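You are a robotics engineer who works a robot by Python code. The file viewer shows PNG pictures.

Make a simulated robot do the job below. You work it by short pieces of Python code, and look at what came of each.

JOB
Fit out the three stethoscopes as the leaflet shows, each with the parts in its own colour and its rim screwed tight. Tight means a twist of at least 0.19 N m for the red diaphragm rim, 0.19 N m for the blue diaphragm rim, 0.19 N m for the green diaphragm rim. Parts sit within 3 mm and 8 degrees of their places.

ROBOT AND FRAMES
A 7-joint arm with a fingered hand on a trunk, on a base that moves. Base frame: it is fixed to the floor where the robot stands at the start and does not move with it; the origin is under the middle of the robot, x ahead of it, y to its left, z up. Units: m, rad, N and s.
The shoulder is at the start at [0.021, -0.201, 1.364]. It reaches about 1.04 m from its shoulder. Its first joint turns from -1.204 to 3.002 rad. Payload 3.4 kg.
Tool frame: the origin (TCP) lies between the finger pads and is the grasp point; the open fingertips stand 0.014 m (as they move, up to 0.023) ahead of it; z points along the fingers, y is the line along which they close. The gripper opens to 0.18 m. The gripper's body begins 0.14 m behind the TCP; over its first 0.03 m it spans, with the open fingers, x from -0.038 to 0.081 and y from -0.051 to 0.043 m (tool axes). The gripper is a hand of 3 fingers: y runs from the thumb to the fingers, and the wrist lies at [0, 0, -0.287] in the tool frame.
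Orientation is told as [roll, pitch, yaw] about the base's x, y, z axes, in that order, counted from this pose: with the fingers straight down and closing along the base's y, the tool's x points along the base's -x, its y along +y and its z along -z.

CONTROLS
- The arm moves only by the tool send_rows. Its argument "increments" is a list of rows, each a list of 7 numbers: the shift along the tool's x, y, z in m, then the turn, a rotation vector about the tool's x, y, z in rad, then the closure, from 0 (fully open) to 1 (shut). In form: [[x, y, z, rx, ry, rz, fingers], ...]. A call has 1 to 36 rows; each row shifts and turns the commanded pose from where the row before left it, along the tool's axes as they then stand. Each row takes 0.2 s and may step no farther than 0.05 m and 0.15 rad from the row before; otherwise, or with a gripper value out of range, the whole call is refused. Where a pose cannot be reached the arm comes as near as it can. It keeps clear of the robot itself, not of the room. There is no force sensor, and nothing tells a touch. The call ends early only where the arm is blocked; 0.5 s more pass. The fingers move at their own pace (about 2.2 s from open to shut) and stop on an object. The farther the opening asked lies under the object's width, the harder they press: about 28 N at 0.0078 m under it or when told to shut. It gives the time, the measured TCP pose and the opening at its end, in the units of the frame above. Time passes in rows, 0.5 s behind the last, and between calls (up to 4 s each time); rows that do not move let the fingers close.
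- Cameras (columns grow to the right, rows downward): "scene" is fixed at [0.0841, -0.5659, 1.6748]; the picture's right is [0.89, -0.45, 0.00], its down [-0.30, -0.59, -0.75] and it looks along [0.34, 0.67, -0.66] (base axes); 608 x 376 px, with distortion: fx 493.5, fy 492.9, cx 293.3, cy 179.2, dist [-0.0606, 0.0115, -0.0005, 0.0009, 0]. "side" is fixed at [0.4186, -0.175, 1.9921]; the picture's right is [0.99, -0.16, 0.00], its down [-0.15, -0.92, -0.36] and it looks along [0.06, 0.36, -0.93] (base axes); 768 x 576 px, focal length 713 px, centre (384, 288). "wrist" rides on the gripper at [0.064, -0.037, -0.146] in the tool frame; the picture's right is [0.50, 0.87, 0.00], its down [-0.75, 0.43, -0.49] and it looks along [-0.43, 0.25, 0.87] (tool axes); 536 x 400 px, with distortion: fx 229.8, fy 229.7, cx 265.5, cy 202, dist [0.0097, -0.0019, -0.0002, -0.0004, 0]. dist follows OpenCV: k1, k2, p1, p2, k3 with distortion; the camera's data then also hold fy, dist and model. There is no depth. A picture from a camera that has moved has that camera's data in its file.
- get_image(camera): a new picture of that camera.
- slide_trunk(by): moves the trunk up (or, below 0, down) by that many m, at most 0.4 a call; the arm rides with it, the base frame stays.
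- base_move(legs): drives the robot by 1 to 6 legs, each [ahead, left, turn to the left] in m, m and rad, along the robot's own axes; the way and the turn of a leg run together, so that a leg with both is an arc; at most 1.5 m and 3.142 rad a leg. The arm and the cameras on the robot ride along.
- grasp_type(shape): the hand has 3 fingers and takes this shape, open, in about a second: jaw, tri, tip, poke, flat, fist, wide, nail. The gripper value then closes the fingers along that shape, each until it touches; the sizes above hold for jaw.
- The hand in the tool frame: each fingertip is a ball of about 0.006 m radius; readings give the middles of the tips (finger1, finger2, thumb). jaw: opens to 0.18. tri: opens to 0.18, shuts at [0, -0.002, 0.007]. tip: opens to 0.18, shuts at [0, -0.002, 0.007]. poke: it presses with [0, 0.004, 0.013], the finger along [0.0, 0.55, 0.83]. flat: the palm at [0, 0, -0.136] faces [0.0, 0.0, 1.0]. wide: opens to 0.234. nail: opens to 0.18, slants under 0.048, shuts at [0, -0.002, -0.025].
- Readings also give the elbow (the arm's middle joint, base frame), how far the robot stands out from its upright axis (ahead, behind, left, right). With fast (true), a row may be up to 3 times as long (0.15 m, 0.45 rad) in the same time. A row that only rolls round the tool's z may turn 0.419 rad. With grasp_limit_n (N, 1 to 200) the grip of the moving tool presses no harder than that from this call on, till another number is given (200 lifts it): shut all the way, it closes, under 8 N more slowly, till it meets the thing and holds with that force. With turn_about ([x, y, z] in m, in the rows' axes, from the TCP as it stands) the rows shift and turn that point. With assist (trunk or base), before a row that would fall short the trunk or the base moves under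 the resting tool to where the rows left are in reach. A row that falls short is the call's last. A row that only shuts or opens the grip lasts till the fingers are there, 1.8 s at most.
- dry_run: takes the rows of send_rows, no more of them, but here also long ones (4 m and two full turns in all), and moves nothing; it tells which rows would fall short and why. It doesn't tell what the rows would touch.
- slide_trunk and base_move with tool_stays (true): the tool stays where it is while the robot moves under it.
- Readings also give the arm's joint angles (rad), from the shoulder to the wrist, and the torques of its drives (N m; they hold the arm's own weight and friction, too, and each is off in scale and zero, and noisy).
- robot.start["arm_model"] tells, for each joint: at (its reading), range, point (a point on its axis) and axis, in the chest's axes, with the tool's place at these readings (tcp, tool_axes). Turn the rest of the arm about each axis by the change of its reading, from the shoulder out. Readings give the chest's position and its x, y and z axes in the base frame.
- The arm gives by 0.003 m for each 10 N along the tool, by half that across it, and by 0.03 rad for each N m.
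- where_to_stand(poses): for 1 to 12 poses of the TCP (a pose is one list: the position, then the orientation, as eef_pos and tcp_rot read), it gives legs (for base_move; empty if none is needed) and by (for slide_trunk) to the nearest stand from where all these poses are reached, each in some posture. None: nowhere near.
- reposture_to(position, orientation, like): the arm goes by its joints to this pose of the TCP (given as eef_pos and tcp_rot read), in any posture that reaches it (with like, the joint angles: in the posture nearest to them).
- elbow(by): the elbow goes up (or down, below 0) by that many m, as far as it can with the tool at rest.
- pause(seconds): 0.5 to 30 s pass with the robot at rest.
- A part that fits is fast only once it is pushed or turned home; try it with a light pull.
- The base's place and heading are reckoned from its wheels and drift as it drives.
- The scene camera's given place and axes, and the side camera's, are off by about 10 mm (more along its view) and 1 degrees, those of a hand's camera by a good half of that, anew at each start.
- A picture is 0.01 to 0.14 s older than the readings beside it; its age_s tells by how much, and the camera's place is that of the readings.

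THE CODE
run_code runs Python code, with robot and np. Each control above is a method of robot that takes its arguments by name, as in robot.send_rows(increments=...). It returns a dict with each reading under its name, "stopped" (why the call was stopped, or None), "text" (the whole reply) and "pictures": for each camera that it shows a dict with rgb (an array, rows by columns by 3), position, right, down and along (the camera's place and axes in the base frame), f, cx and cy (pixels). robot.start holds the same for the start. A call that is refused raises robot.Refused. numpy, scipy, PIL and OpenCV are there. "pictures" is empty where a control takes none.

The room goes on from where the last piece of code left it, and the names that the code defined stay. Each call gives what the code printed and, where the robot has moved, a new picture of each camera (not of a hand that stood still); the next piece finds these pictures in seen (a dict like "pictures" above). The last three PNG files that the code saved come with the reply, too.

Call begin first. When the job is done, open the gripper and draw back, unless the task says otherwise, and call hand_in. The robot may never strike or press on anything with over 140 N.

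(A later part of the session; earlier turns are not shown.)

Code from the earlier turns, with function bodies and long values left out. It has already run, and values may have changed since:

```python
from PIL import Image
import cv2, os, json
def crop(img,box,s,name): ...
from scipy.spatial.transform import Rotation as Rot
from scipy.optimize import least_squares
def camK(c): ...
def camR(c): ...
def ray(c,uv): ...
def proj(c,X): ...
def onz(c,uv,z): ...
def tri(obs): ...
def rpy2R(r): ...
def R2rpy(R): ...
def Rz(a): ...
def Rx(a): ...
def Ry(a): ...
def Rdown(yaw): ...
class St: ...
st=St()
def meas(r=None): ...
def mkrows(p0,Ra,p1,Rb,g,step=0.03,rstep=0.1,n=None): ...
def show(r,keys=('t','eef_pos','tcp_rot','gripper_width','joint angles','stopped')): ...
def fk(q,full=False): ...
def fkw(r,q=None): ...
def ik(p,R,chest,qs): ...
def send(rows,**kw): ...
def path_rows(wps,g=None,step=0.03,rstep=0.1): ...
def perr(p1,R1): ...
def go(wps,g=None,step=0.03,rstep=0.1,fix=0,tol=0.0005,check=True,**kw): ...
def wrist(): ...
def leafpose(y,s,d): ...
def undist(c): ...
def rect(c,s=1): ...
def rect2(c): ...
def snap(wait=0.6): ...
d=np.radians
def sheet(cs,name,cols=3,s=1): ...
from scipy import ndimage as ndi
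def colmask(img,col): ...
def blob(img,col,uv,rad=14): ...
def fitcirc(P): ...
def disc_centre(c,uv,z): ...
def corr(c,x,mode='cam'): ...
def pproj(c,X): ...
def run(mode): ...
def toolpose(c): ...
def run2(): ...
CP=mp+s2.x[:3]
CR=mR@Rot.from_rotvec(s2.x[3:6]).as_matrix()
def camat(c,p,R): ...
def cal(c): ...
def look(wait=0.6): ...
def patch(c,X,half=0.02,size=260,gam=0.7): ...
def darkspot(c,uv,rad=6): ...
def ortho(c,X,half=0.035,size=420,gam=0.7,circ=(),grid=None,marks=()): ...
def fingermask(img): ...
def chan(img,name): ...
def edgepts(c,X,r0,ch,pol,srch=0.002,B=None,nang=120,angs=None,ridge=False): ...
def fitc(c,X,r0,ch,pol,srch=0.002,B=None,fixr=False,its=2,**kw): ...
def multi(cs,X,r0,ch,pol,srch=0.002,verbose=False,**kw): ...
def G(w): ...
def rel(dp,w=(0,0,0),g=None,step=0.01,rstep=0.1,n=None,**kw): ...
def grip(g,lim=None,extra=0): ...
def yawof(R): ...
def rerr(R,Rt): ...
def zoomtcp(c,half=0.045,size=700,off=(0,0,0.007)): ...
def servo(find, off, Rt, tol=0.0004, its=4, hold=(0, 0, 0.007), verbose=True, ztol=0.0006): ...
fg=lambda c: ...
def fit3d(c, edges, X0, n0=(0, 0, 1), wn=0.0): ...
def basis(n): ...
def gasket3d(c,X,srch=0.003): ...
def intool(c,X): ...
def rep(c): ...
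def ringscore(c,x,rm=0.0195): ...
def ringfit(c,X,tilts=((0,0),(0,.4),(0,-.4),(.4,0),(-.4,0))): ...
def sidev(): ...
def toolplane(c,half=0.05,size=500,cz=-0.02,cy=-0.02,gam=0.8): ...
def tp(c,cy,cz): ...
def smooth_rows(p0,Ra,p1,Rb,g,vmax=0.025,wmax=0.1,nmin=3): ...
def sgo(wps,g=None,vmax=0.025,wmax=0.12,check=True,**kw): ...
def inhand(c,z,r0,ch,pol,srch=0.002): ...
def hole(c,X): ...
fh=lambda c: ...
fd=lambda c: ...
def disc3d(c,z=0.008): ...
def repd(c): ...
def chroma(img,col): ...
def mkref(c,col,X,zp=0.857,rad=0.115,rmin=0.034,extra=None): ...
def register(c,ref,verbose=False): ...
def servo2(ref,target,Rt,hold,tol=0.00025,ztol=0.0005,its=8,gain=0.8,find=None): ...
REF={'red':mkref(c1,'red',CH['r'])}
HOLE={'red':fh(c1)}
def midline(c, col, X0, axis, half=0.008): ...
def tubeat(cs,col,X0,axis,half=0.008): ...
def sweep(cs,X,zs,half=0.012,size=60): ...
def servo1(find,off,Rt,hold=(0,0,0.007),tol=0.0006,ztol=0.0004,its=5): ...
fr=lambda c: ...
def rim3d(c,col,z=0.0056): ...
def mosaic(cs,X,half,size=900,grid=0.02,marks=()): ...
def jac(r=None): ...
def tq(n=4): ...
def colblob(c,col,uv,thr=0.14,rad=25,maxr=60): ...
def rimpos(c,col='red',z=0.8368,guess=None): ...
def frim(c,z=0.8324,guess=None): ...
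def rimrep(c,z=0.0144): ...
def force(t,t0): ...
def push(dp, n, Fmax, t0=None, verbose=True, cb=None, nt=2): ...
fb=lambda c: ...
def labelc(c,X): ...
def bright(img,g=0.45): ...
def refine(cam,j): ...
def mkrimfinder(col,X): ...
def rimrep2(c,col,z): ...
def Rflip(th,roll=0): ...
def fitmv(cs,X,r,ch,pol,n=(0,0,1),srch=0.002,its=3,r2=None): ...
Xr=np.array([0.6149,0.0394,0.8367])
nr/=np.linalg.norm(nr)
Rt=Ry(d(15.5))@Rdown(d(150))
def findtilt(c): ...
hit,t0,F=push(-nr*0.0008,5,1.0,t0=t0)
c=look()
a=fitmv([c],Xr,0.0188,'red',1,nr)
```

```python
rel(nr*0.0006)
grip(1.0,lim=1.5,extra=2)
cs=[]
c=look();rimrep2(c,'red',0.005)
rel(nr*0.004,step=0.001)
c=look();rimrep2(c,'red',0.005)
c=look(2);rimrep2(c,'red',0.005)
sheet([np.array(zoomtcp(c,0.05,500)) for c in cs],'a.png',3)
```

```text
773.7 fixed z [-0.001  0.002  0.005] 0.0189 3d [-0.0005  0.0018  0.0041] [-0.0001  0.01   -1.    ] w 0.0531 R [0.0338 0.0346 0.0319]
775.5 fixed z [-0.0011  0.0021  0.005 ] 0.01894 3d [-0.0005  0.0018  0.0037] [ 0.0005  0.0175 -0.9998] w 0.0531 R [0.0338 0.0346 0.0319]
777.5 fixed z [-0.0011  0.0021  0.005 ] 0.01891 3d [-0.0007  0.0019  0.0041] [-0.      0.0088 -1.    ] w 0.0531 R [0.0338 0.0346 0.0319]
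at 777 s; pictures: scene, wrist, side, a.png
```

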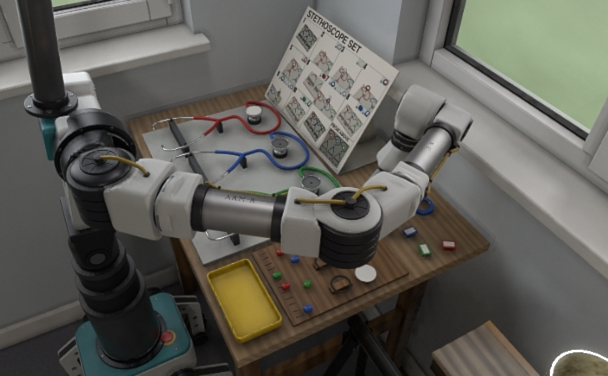

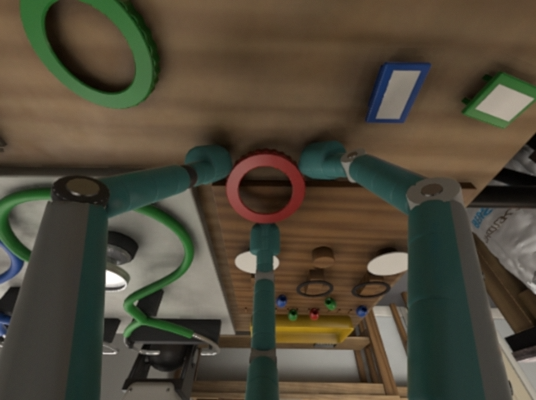

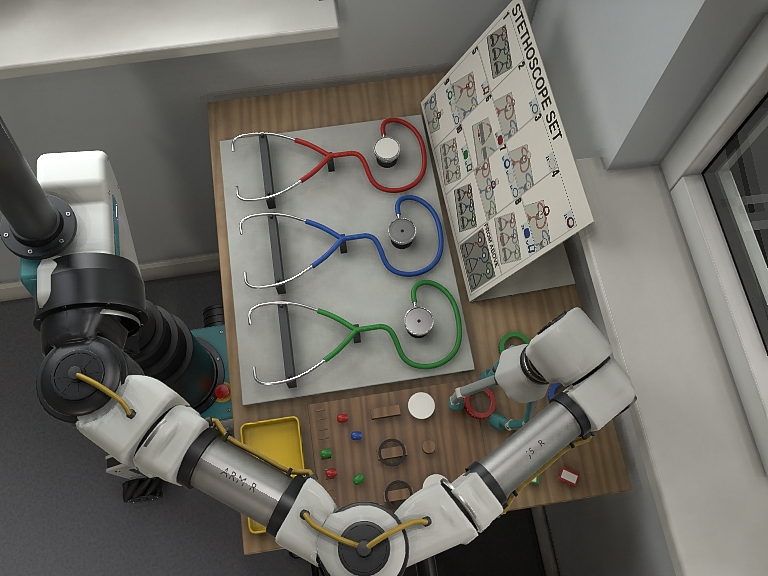

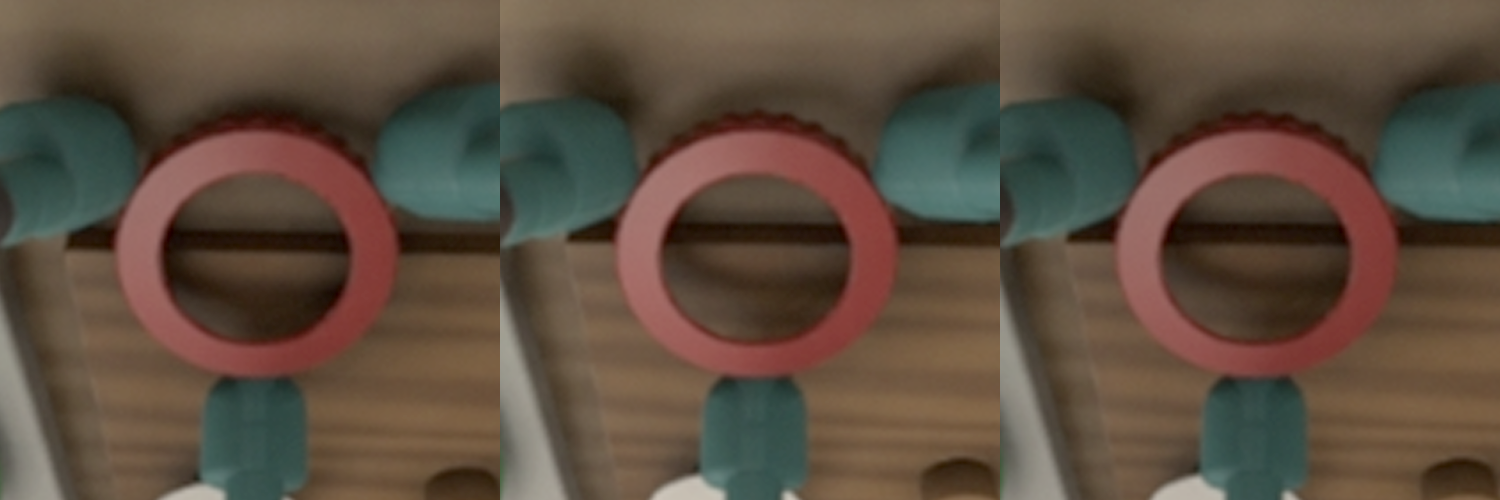

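```python
cs=[]
p,R=meas()
sgo([(p+np.array([0,0,0.012]),R),(np.array([0.585,0.045,0.868]),Rdown(d(140)))],vmax=0.012,wmax=0.06)
c=look();rimrep2(c,'red',0.004)
r=robot.slide_trunk(by=0.16,tool_stays=True);st.r=r;print(r['stopped'],r['text'][-400:])
c=look();rimrep2(c,'red',0.004)
print(c['P'],yawof(c['R']),c['q'])
```

```text
782.0 fixed z [-0.0006  0.0018  0.004 ] 0.01901 3d [0.0004 0.0013 0.0018] [-0.0108  0.0181 -0.9998] w 0.0531 R [0.0338 0.0336 0.0319]
None 4, 0.869, -1.66, 1.501, -1.676, 1.351, -0.216]
joint torques: [20.17, 0.49, 9.43, 0.91, 0.74, -0.03, 0.12]
elbow: [0.324, -0.1861, 1.2412]
trunk travel left (down, up): [-0.394, 0.149]
robot x, y, heading: [0.029, 0.287, 0.011]
stands out: [0.651, 0.284, 0.255, 0.554]
chest position: [0.0375, 0.2824, 1.2874]
chest axes: [[0.9998, 0.0058, -0.0196], [-0.0057, 1.0, 0.0046], [0.0196, -0.0045, 0.9998]]
785.6 fixed z [-0.0005  0.0018  0.004 ] 0.019 3d [0.0003 0.0013 0.0021] [-0.0014  0.0162 -0.9999] w 0.0531 R [0.0338 0.0336 0.0319]
[0.583  0.0457 0.8686] 139.9898019285975 [ 1.424  0.869 -1.66   1.503 -1.676  1.351 -0.216]
at 786 s; pictures: scene, wrist, side
```

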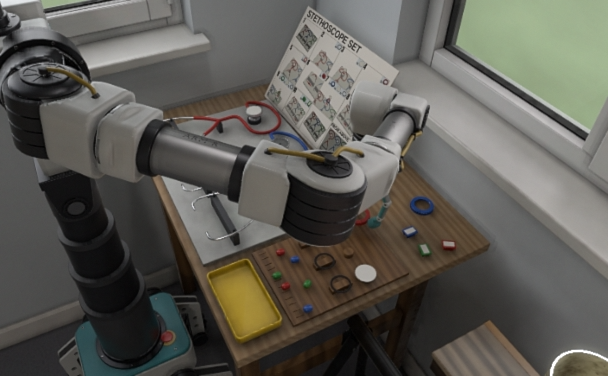

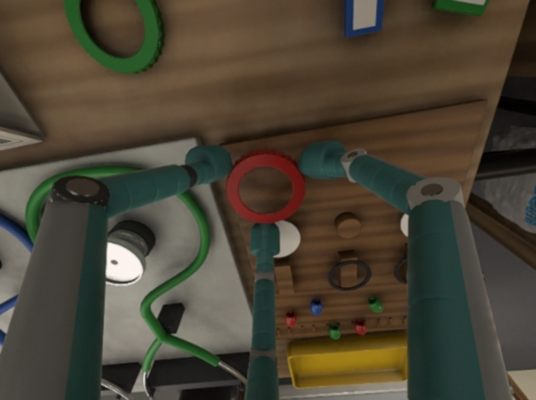

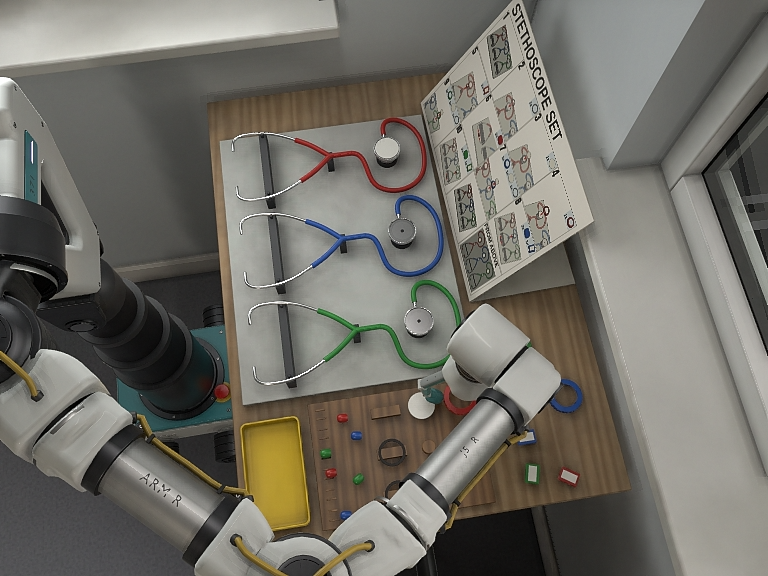

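```python
cs=[]
for p,yw in [((0.56,0.06,0.905),130),((0.54,0.2,0.905),120),((0.54,0.36,0.905),120),((0.541,0.516,0.905),120)]:
    sgo([(np.array(p),Rdown(d(yw)))],vmax=0.018,wmax=0.06)
    c=look();h=rimrep2(c,'red',0.004)
    assert np.linalg.norm(h[:2]-np.array([-0.0006,0.0018]))<0.0015
print(REF.keys(),HOLE)
cr=register(c,REF['red'],True)
sheet([np.array(zoomtcp(c,0.06,700)),REF['red']['c']['rgb'][:,:][np.linspace(0,399,700).astype(int)][:,np.linspace(0,535,700).astype(int)]],'a.png',2)
```

```text
787.7 fixed z [-0.0006  0.002   0.004 ] 0.01913 3d [0.0012 0.0011 0.0002] [-0.0243  0.0231 -0.9994] w 0.0531 R [0.0338 0.0336 0.0319]
791.3 fixed z [-0.0005  0.0019  0.004 ] 0.01909 3d [0.0005 0.0013 0.0018] [-0.0022 -0.0007 -1.    ] w 0.0531 R [0.0338 0.0336 0.0319]
795.1 fixed z [-0.0003  0.0019  0.004 ] 0.01903 3d [0.0006 0.0013 0.0019] [-0.015  -0.0091 -0.9998] w 0.0531 R [0.0338 0.0336 0.0319]
798.8 fixed z [-0.0003  0.0019  0.004 ] 0.01893 3d [0.0004 0.0014 0.0024] [-0.0222 -0.0097 -0.9997] w 0.0531 R [0.0338 0.0336 0.0319]
dict_keys(['red']) {'red': array([0.5418, 0.5173, 0.8656])}
 reg [ 2.02 -0.06 -1.5   5.19 28.38  3.95  0.02 -0.  ] 3733 0.73
at 799 s; pictures: scene, wrist, side, a.png
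```

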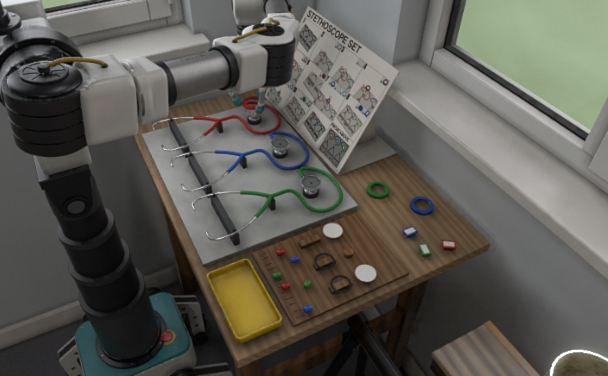

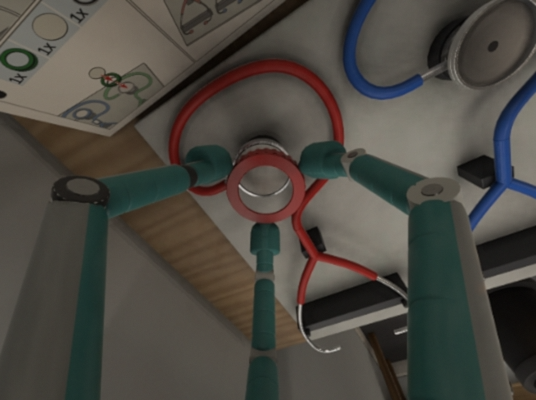

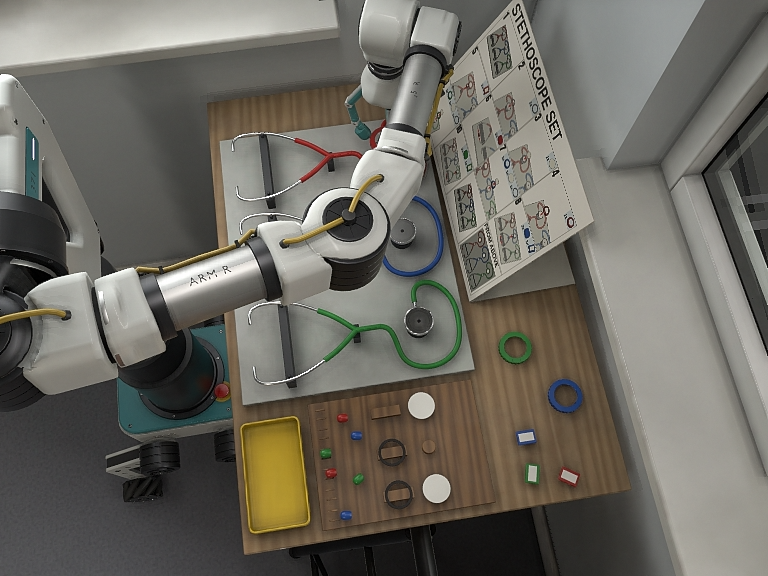

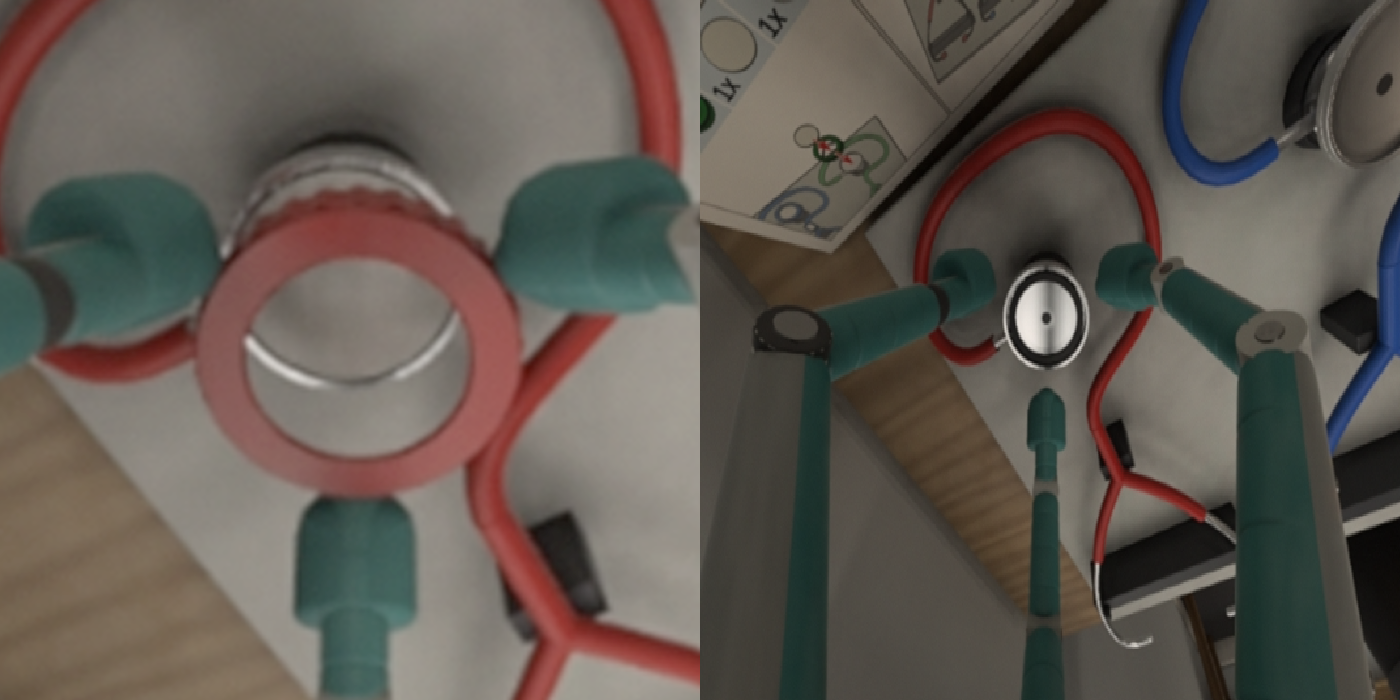

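```python
c1=REF['red']['c'];print(c1['P'])
refR=mkref(c1,'red',HOLE['red'],rmin=0.042)
hold=np.array([0.0003,0.0014,0.0025])
Rt=Rdown(d(120))
T=np.r_[HOLE['red'][:2],0.8810]
sgo([(T-Rt@hold+np.array([0,0,0.003]),Rt)],vmax=0.008)
c,e=servo2(refR,T,Rt,hold)
rimrep2(c,'red',0.0025)
sheet([np.array(zoomtcp(c,0.045,700))],'a.png',1)
```

```text
[0.5424 0.5175 0.8847]
 reg [-0.42 -0.32 -0.65  5.   -2.3  -2.45 -0.01  0.  ] 4012 0.27
servo err mm [ 0.46  1.34 -0.3 ] rot [ 0.0021 -0.0019  0.004 ]
 reg [-0.12 -0.81 -0.28  9.26 -3.26 -4.49 -0.01  0.  ] 4021 0.29
servo err mm [-0.14  0.7  -0.29] rot [-0.0023 -0.0017  0.0062]
 reg [-0.36 -0.59 -0.03 10.47 -2.35 -5.9   0.    0.  ] 4021 0.27
servo err mm [ 0.48  0.39 -0.38] rot [-0.0032 -0.0025  0.0064]
 reg [-0.29 -0.55 -0.01 10.8  -1.55 -5.98 -0.01  0.  ] 4020 0.27
servo err mm [ 0.46  0.35 -0.4 ] rot [-0.0036 -0.0033  0.0065]
 reg [ 0.48 -0.97 -0.61 12.97 -3.71 -7.24 -0.    0.01] 4026 0.32
servo err mm [-0.71 -0.04  0.2 ] rot [-0.0066 -0.0007  0.0087]
 reg [-0.12 -0.41 -0.59 11.   -2.19 -8.49 -0.01  0.  ] 4010 0.28
servo err mm [0.39 0.39 0.05] rot [-0.0057 -0.0022 -0.0012]
 reg [-0.52 -0.67 -0.7  15.42 -3.37 -9.99 -0.01  0.  ] 4025 0.35
servo err mm [-0.19 -0.23  0.07] rot [-0.0094 -0.0016  0.0011]
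 reg [  0.26  -0.92  -1.39  19.77  -1.5  -10.58  -0.01   0.01] 4017 0.39
servo err mm [-0.62  0.52  0.15] rot [-0.0027  0.0001  0.0037]
808.5 fixed z [0.0005 0.0014 0.0025] 0.0187 3d [-0.      0.0017  0.0036] [ 0.0025 -0.0177 -0.9998] w 0.0531 R [0.0338 0.0336 0.0319]
at 808 s; pictures: scene, wrist, side, a.png
```

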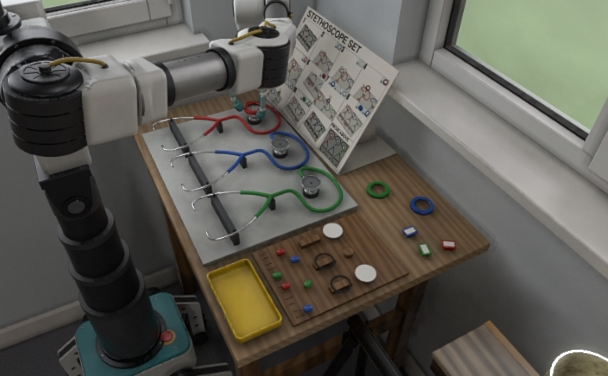

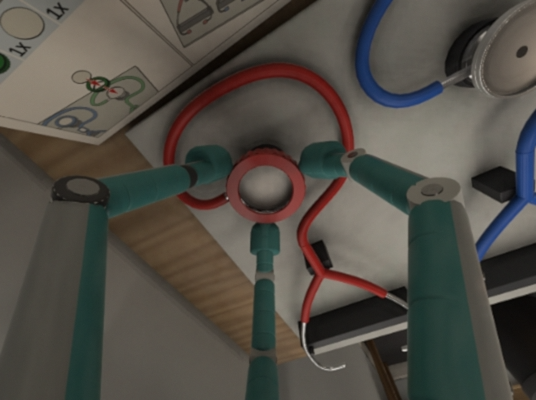

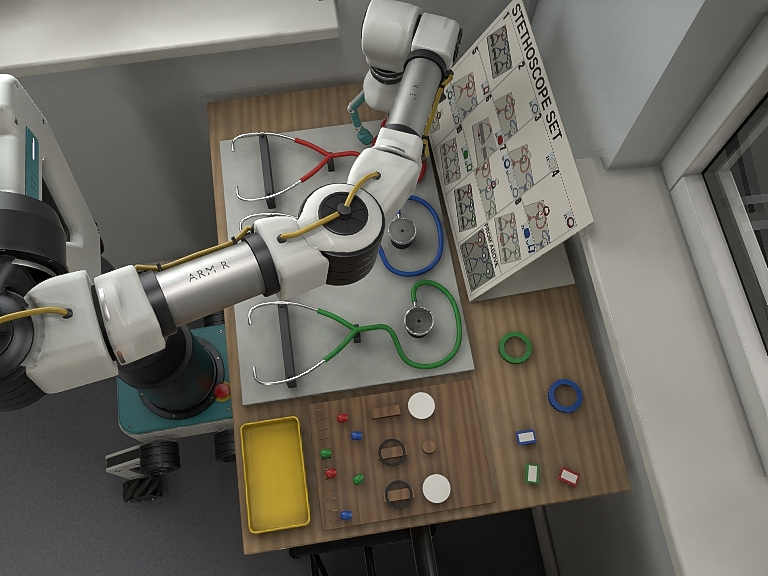

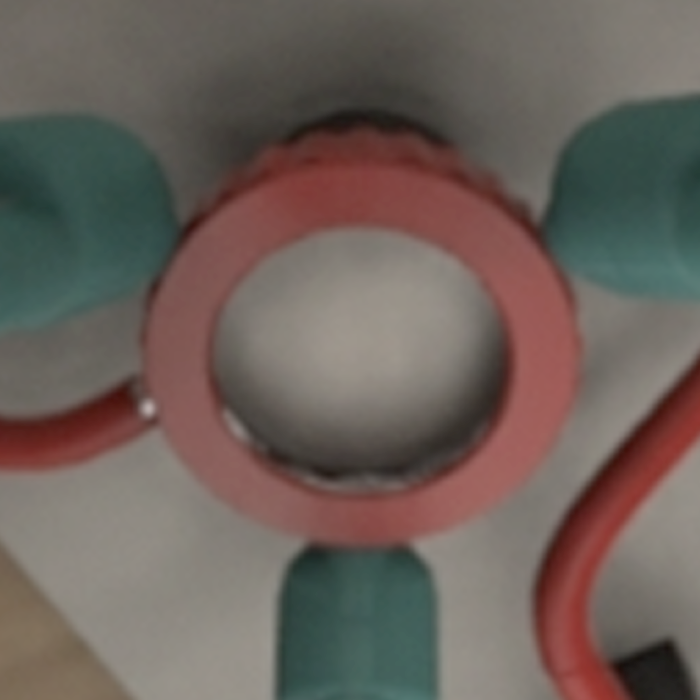

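```python
c=look(0.6)
print(c['P'],rerr(c['R'],Rt),c['tp'],rerr(c['tR'],Rt),c['q'])
print(c1['P'],rerr(c1['R'],Rt),c1['tp'],rerr(c1['tR'],Rt),c1['q'])
cr=register(c,refR,True)
Xc=np.r_[HOLE['red'][:2]-np.array([0.02,0.02]),0.857]
A=ortho(c1,Xc,0.13,700);B_=ortho(c,Xc,0.13,700);C_=ortho(cr,Xc,0.13,700)
sheet([(A//2+B_//2),(A//2+C_//2)],'a.png',2)
```

```text
[0.5431 0.5187 0.8847] [ 0.017  -0.0014 -0.008 ] [0.5436 0.5187 0.8843] [ 0.0176 -0.0025 -0.0075] [ 1.421 -0.185 -1.637  0.925 -1.691  1.459  0.599]
[0.5424 0.5175 0.8847] [-0.0028  0.003   0.0012] [0.5425 0.5177 0.8852] [-0.0032  0.0016  0.0014] [ 1.314 -0.161 -1.433  0.976 -1.901  1.562  0.6  ]
 reg [  0.31  -0.91  -1.31  22.21   0.31 -11.61  -0.01   0.01] 4013 0.4
at 809 s; pictures: scene, wrist, side, a.png
```

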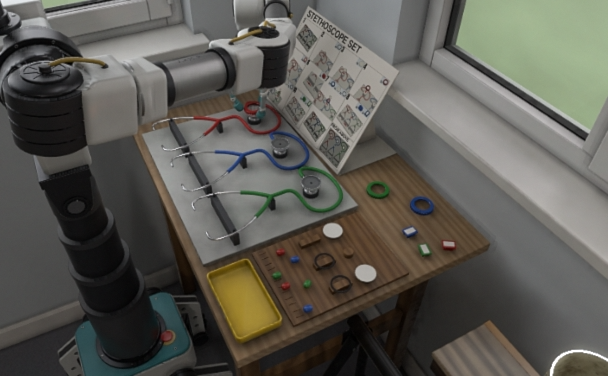

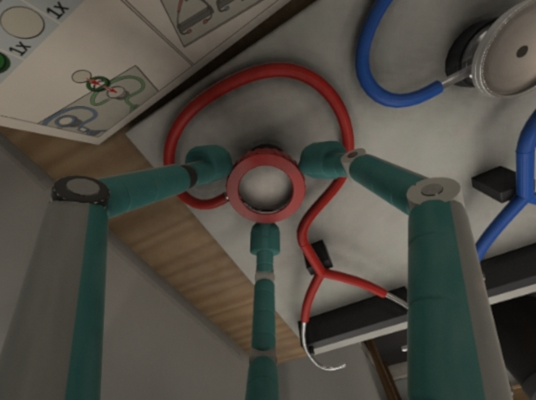

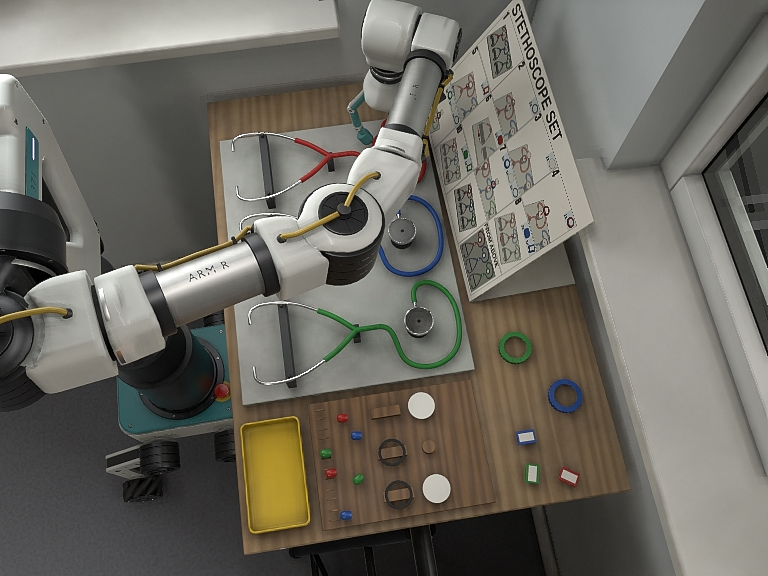

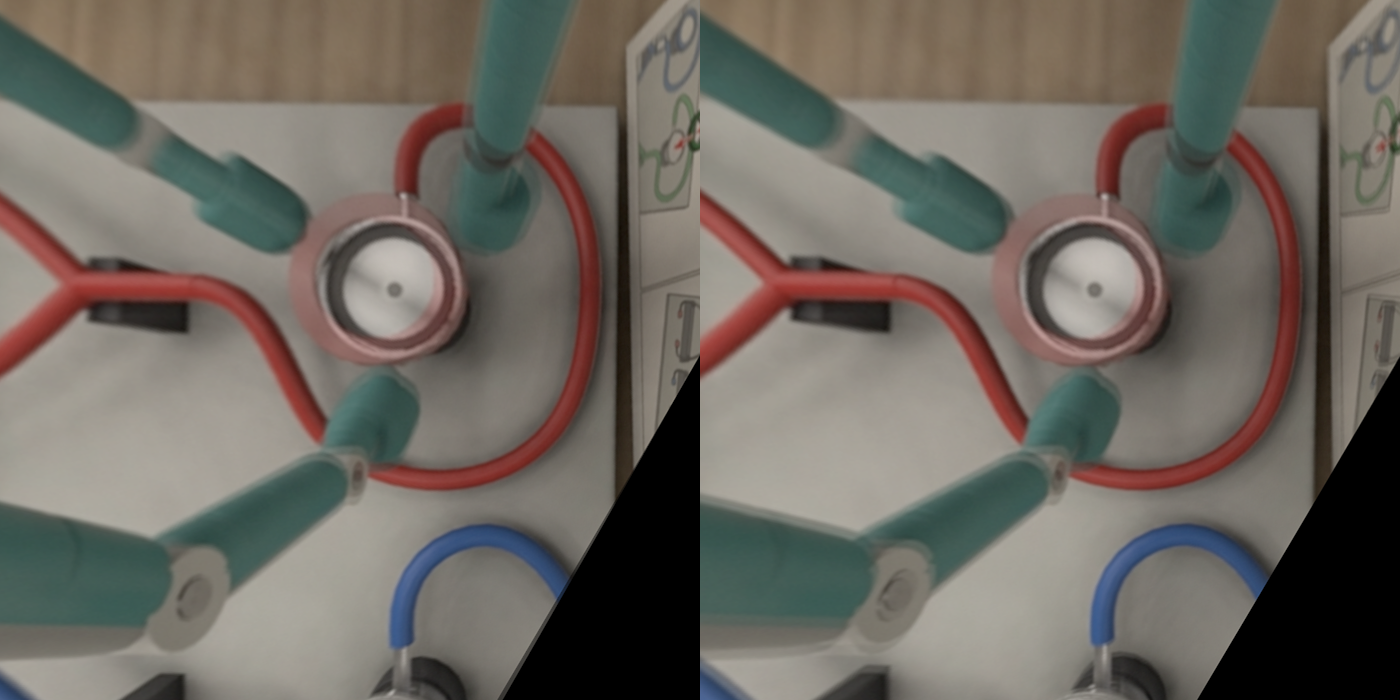

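```python
g1=cv2.cvtColor(c1['rgb'],cv2.COLOR_RGB2GRAY);g2=cv2.cvtColor(c['rgb'],cv2.COLOR_RGB2GRAY)
m=(~ndi.binary_dilation(fingermask(c1['rgb'])|fingermask(c['rgb']),iterations=10)).astype(np.uint8);m[140:230,215:320]=0;m[170:,:110]=0;m[170:,400:505]=0
pts=cv2.goodFeaturesToTrack(g1,80,0.01,14,mask=m)
p2,stt,err=cv2.calcOpticalFlowPyrLK(g1,g2,pts,None,winSize=(15,15),maxLevel=1)
im=cv2.resize(c['rgb'],None,fx=2,fy=2)
for nm,cc in (('raw',c),('reg',cr)):
    es=[]
    for a,b in zip(pts[:,0],p2[:,0]):
        # prediction assuming z=0.845
        X=onz(c1,a.astype(float),0.845)
        es.append(b-proj(cc,X))
    es=np.array(es);print(nm,np.median(np.abs(es),0))
for a,b in zip(pts[:,0],p2[:,0]):
    cv2.arrowedLine(im,tuple((a*2).astype(int)),tuple((a*2+(b-a)*16).astype(int)),(255,255,0),1)
    X=onz(c1,a.astype(float),0.845)
    cv2.arrowedLine(im,tuple((a*2).astype(int)),tuple((a*2+(proj(c,X)-a)*16).astype(int)),(0,255,255),1)
    cv2.arrowedLine(im,tuple((a*2).astype(int)),tuple((a*2+(proj(cr,X)-a)*16).astype(int)),(255,0,255),1)
Image.fromarray(im).save('a.png')
```

```text
raw [1.6725 0.7165]
reg [1.5927 1.5751]
at 809 s; pictures: a.png
```

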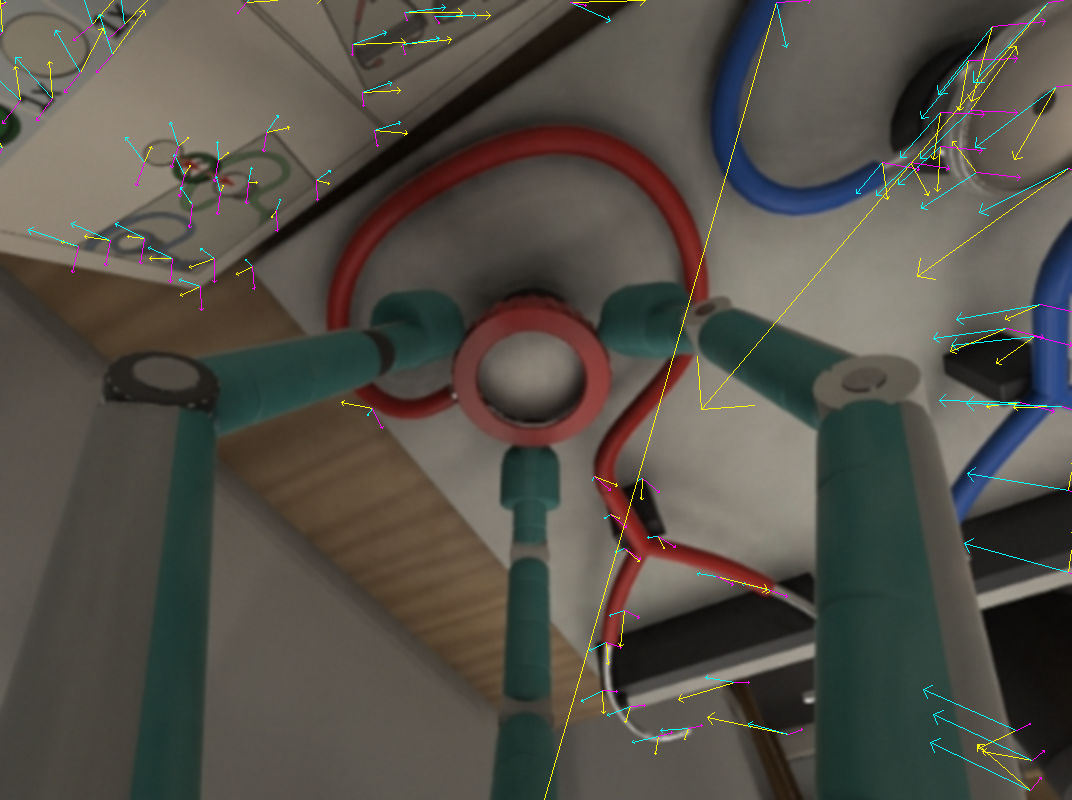

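```python
def register(c,ref,verbose=False):
    I=chroma(c['rgb'],ref['col']);fm=ndi.binary_dilation(fingermask(c['rgb']),iterations=3)
    uv=pproj((c['position'],camR(c)),ref['P']);ok=(uv[:,0]>4)&(uv[:,0]<531)&(uv[:,1]>4)&(uv[:,1]<395)
    ok[ok]&=~fm[uv[ok,1].round().astype(int),uv[ok,0].round().astype(int)]
    P,I0=ref['P'][ok],ref['I'][ok];Is=ndi.spline_filter(I,3)
    def pose(x): return c['P']+x[:3]*1e-3,Rot.from_rotvec([0,0,x[3]*1e-3]).as_matrix()@c['R']
    def f(x):
        p,R=pose(x);uv=pproj((p+R@CP,R@CR),P)
        v=ndi.map_coordinates(Is,[uv[:,1],uv[:,0]],order=3,prefilter=False,mode='nearest')
        return np.r_[(v*(1+x[4])+x[5]-I0)/0.04,x[:3]/1.5,x[3]/2.5]
    s=least_squares(f,np.zeros(6),loss='soft_l1',x_scale=[1]*4+[.05,.01])
    if verbose: print(' reg',s.x.round(2),len(P),np.std(s.fun[:-4]).round(2))
    return camat(c,*pose(s.x))
hold=np.array([0.0002,0.0015,0.003])
c,e=servo2(refR,T,Rt,hold,tol=0.0003,its=6)
rimrep2(c,'red',0.003)
def lipview(c,X,zl=0.8682,half=0.035,size=700):
    return ortho(c,np.r_[X[:2],zl],half,size,circ=(0.022,0.0243))
sheet([lipview(c,HOLE['red']),lipview(c1,HOLE['red'])],'a.png',2)
```

```text
reg [ 0.37 -0.05 -1.19 -7.2  -0.02  0.01] 4011 0.55
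servo err mm [-0.47 -0.39  0.43] rot [ 0.017  -0.0015 -0.0008]
 reg [ 0.21  0.05 -0.78 -4.   -0.01  0.  ] 4010 0.36
servo err mm [-0.48 -0.27 -0.66] rot [ 0.0026  0.003  -0.0044]
 reg [ 0.12  0.24 -0.4  -3.89 -0.01  0.  ] 4017 0.37
servo err mm [ 0.16 -0.57  0.25] rot [ 0.003   0.0029 -0.0045]
 reg [ 0.   -0.36 -0.54 -2.52 -0.01  0.  ] 4013 0.31
servo err mm [0.39 0.31 0.11] rot [ 0.004   0.0027 -0.0059]
 reg [ 0.02 -0.34 -0.54 -2.65 -0.    0.  ] 4020 0.31
servo err mm [0.17 0.38 0.06] rot [ 0.004   0.0027 -0.0058]
 reg [-0.12 -0.22 -0.96 -3.46 -0.01  0.  ] 4031 0.35
servo err mm [-0.39 -0.35  0.11] rot [ 0.0021  0.0032 -0.0041]
814.8 fixed z [0.0003 0.0015 0.003 ] 0.01874 3d [-0.      0.0017  0.0036] [ 0.0006 -0.0162 -0.9999] w 0.0531 R [0.0338 0.0336 0.0319]
at 815 s; pictures: scene, wrist, side, a.png
```

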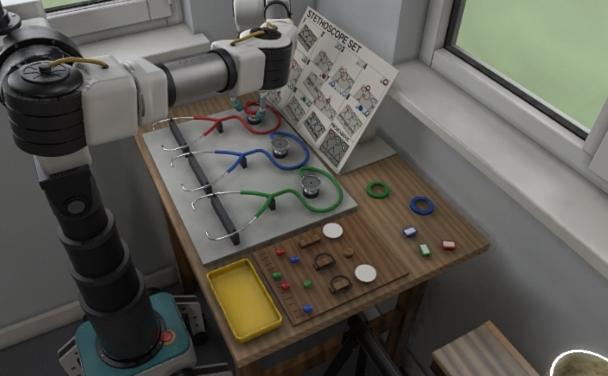

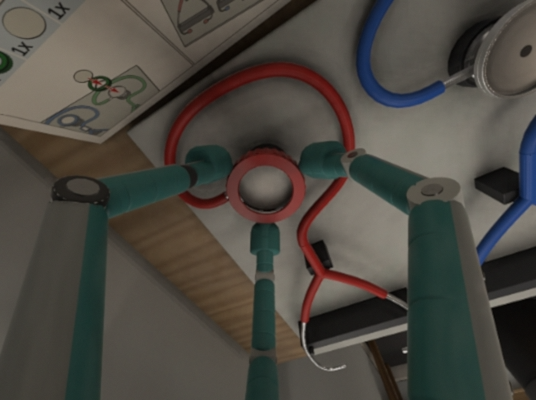

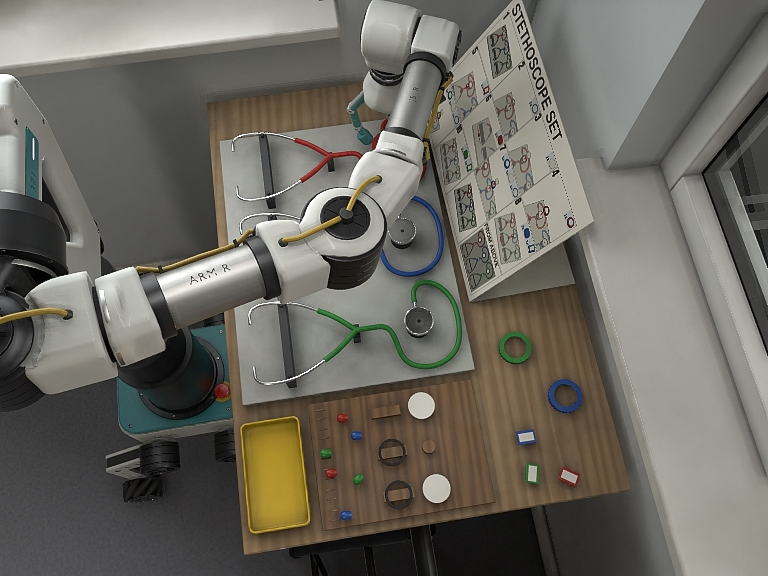

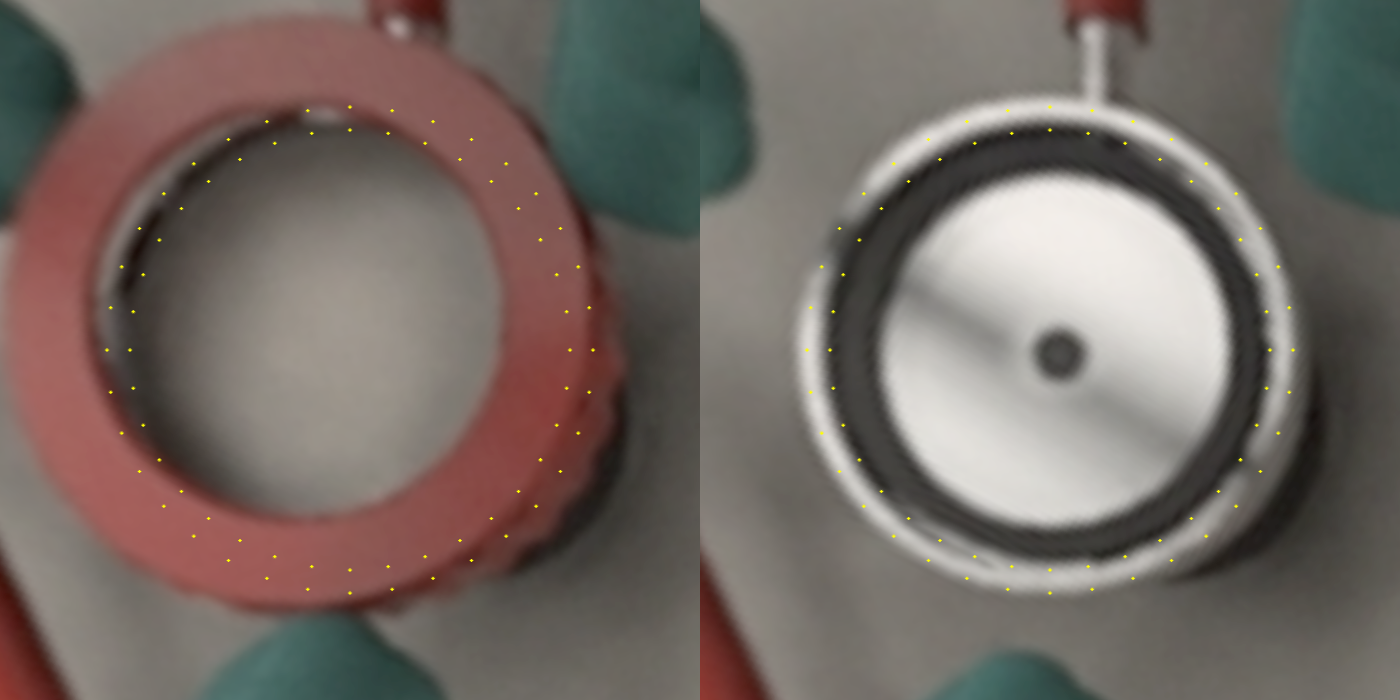

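```python
cs=[]
def cbr():
    c=look(0);a=inhand(c,0.003,0.0188,'red',1,0.003);cs.append(c);return a
hit,t0,F=push([0,0,-0.0008],10,1.0,cb=cbr)
c=look();rimrep2(c,'red',0.003)
sheet([lipview(c,HOLE['red']),np.array(zoomtcp(c,0.045,700))],'a.png',2)
```

```text
0 P [0.5415 0.52   0.8842] F [ 0.1 -0.1  0. ] t7 0.14 (array([0.0002, 0.0015, 0.003 ]), np.float64(0.01878), np.float64(0.0001), 120)
1 P [0.5415 0.5199 0.8843] F [ 0.  -0.   0.2] t7 0.15 (array([0.0003, 0.0015, 0.003 ]), np.float64(0.01875), np.float64(0.0001), 120)
2 P [0.5426 0.5191 0.8816] F [ 0.1 -0.1 -0. ] t7 0.13 (array([0.0003, 0.0015, 0.003 ]), np.float64(0.01874), np.float64(9e-05), 120)
3 P [0.5427 0.5186 0.8815] F [ 0.9 -0.7  0.9] t7 0.12 (array([0.0006, 0.0015, 0.003 ]), np.float64(0.01863), np.float64(0.00018), 119)
4 P [0.5424 0.5204 0.8798] F [ 0.3 -1.7  1.5] t7 0.13 (array([0.0005, 0.0018, 0.003 ]), np.float64(0.01856), np.float64(0.0002), 120)
824.6 fixed z [0.0005 0.0017 0.003 ] 0.01854 3d [0.0003 0.0018 0.0032] [-0.0537 -0.002  -0.9986] w 0.0521 R [0.0338 0.0337 0.0305]
at 825 s; pictures: scene, wrist, side, a.png
```

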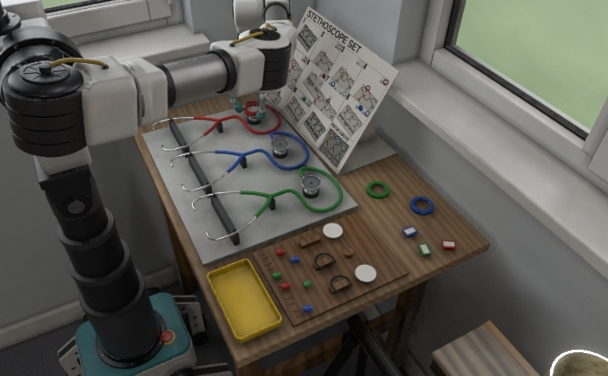

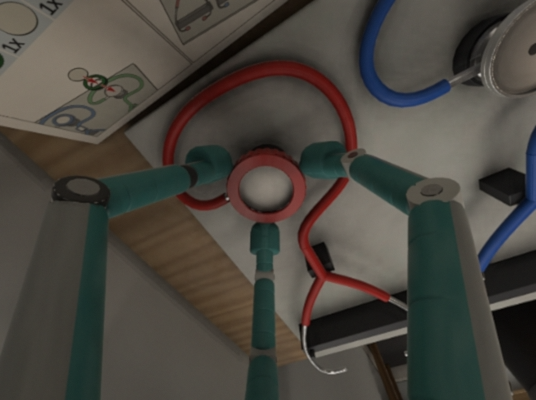

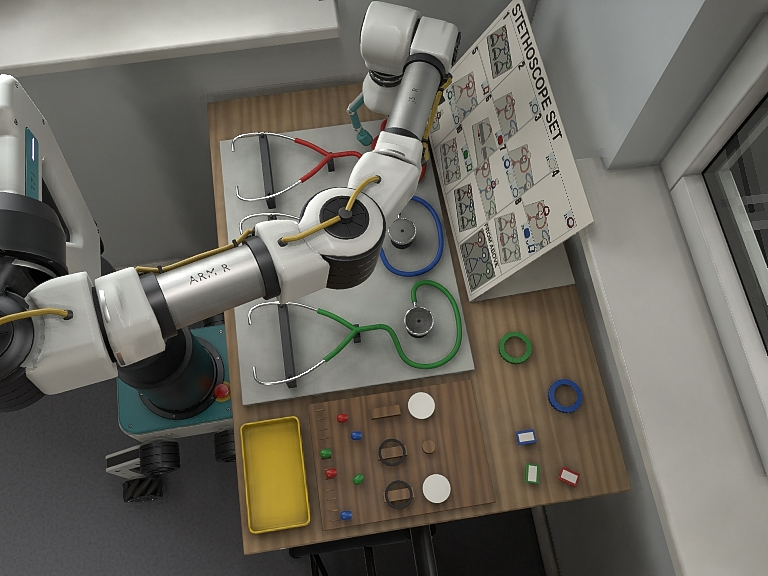

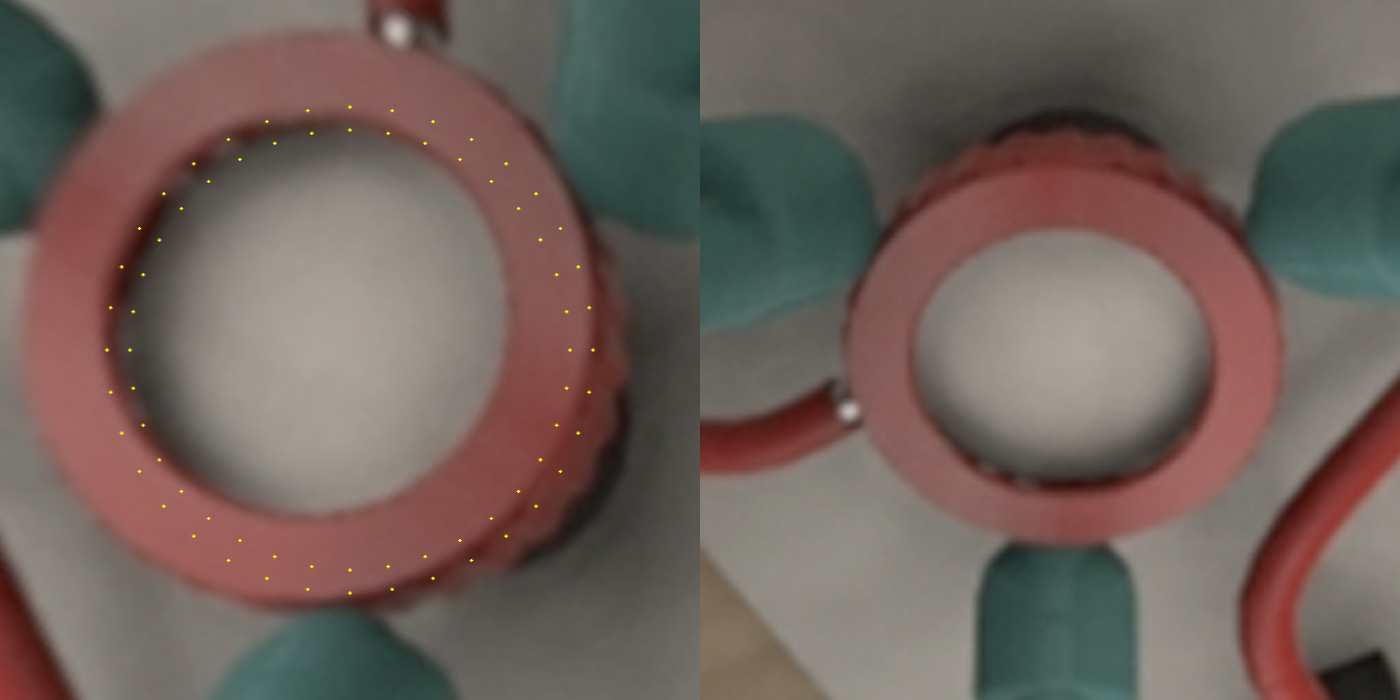

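```python
c=look();cr=register(c,refR,True)
a=fitmv([cr],cr['P']+cr['R']@np.array([0.0003,0.0018,0.0032]),0.0188,'red',1)
print(a,(a[0]-HOLE['red'])*1000)
a=fitmv([cr],cr['P']+cr['R']@np.array([0.0003,0.0018,0.0032]),0.0187,'red',1)
print(a,(a[0]-HOLE['red'])*1000)
print(c['tips'],cr['P'],rerr(cr['R'],Rt))
print(force(tq(4),t0))
```

```text
reg [ 0.   -0.31  0.06 -5.7  -0.02  0.01] 4038 0.43
(array([0.5416, 0.518 , 0.8772]), array([-0.0331,  0.0602,  0.9976]), np.float64(0.00010059715194246643), 120) [-0.1326  0.6958 11.6008]
(array([0.542 , 0.5178, 0.8779]), array([-0.0335,  0.0599,  0.9976]), np.float64(0.00010013961728816065), 120) [ 0.1968  0.4982 12.3564]
[[ 0.0289  0.0175  0.0068]
 [-0.0292  0.0169  0.0076]
 [ 0.0006 -0.0305  0.0071]] [0.5429 0.5193 0.8799] [ 0.0038  0.0028 -0.0033]
[ 0.0763 -1.3857  1.3664]
at 827 s; pictures: scene, wrist, side
```

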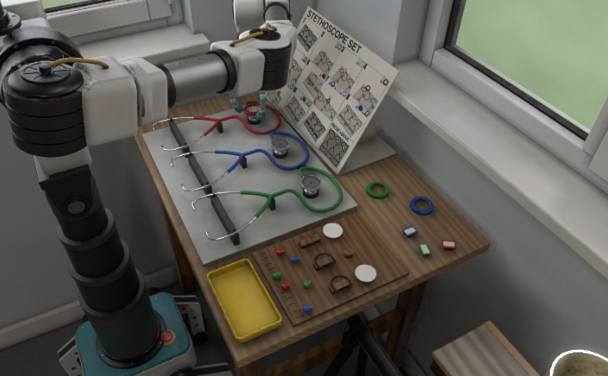

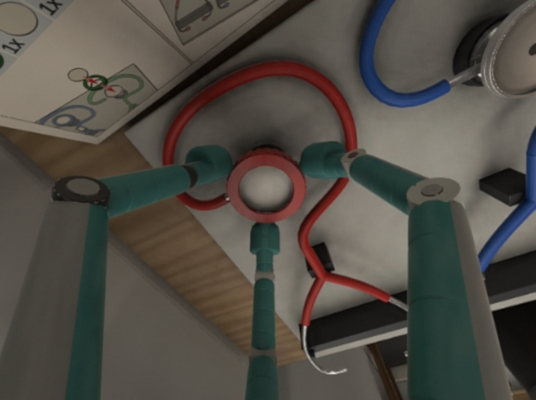

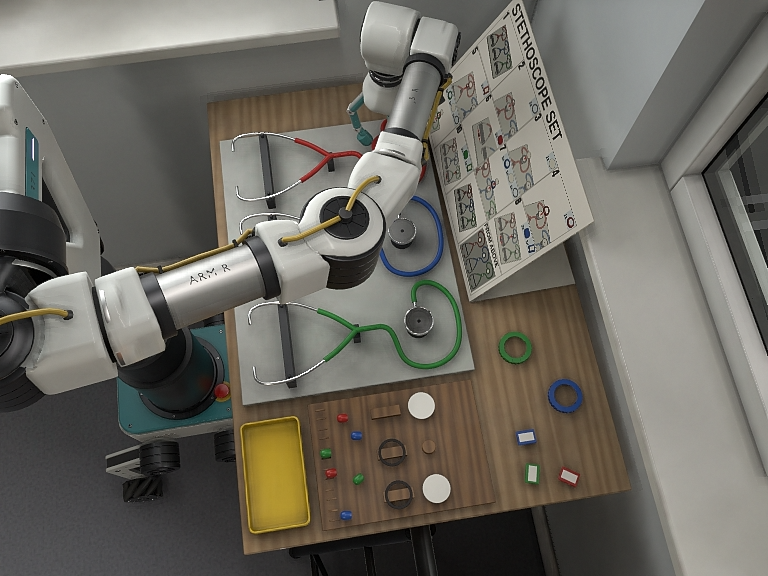

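```python
def rimstate(col,ref,H,wait=0.5,t0=None,z=0.003):
    c=look(wait);cr=register(c,ref) if ref is not None else c
    a=fitmv([cr],cr['P']+cr['R']@np.array([0.0,0.001,z]),0.01875,col,1,srch=0.003)
    s='rim-hole mm %s n %s intool %s R %s'%(((a[0]-H)*1000).round(1),a[1][:2].round(3),(intool(cr,a[0])*1000).round(1),(np.linalg.norm(c['tips'][:,:2],axis=1)*1000).round(1))
    if t0 is not None:
        t=tq(2);s+=' F %s t7 %.2f'%(force(t,t0).round(1),t[6])
    print(s);return cr,a
rel([0.0004,-0.0009,0]);cr,a=rimstate('red',refR,HOLE['red'],t0=t0)
rel([0,0,-0.0006]);cr,a=rimstate('red',refR,HOLE['red'],t0=t0)
sheet([lipview(cr,HOLE['red']),np.array(zoomtcp(cr,0.045,700))],'a.png',2)
```

```text
rim-hole mm [ 0.9  0.1 10.9] n [-0.02   0.034] intool [0.2 1.7 2.8] R [33.2 34.6 30.5] F [-0.2 -0.3  0.1] t7 0.15
rim-hole mm [ 0.9 -0.1 10. ] n [-0.019  0.027] intool [0.2 1.8 2.7] R [33.2 34.6 30.5] F [-0.9 -0.2  0.1] t7 0.14
at 832 s; pictures: scene, wrist, side, a.png
```

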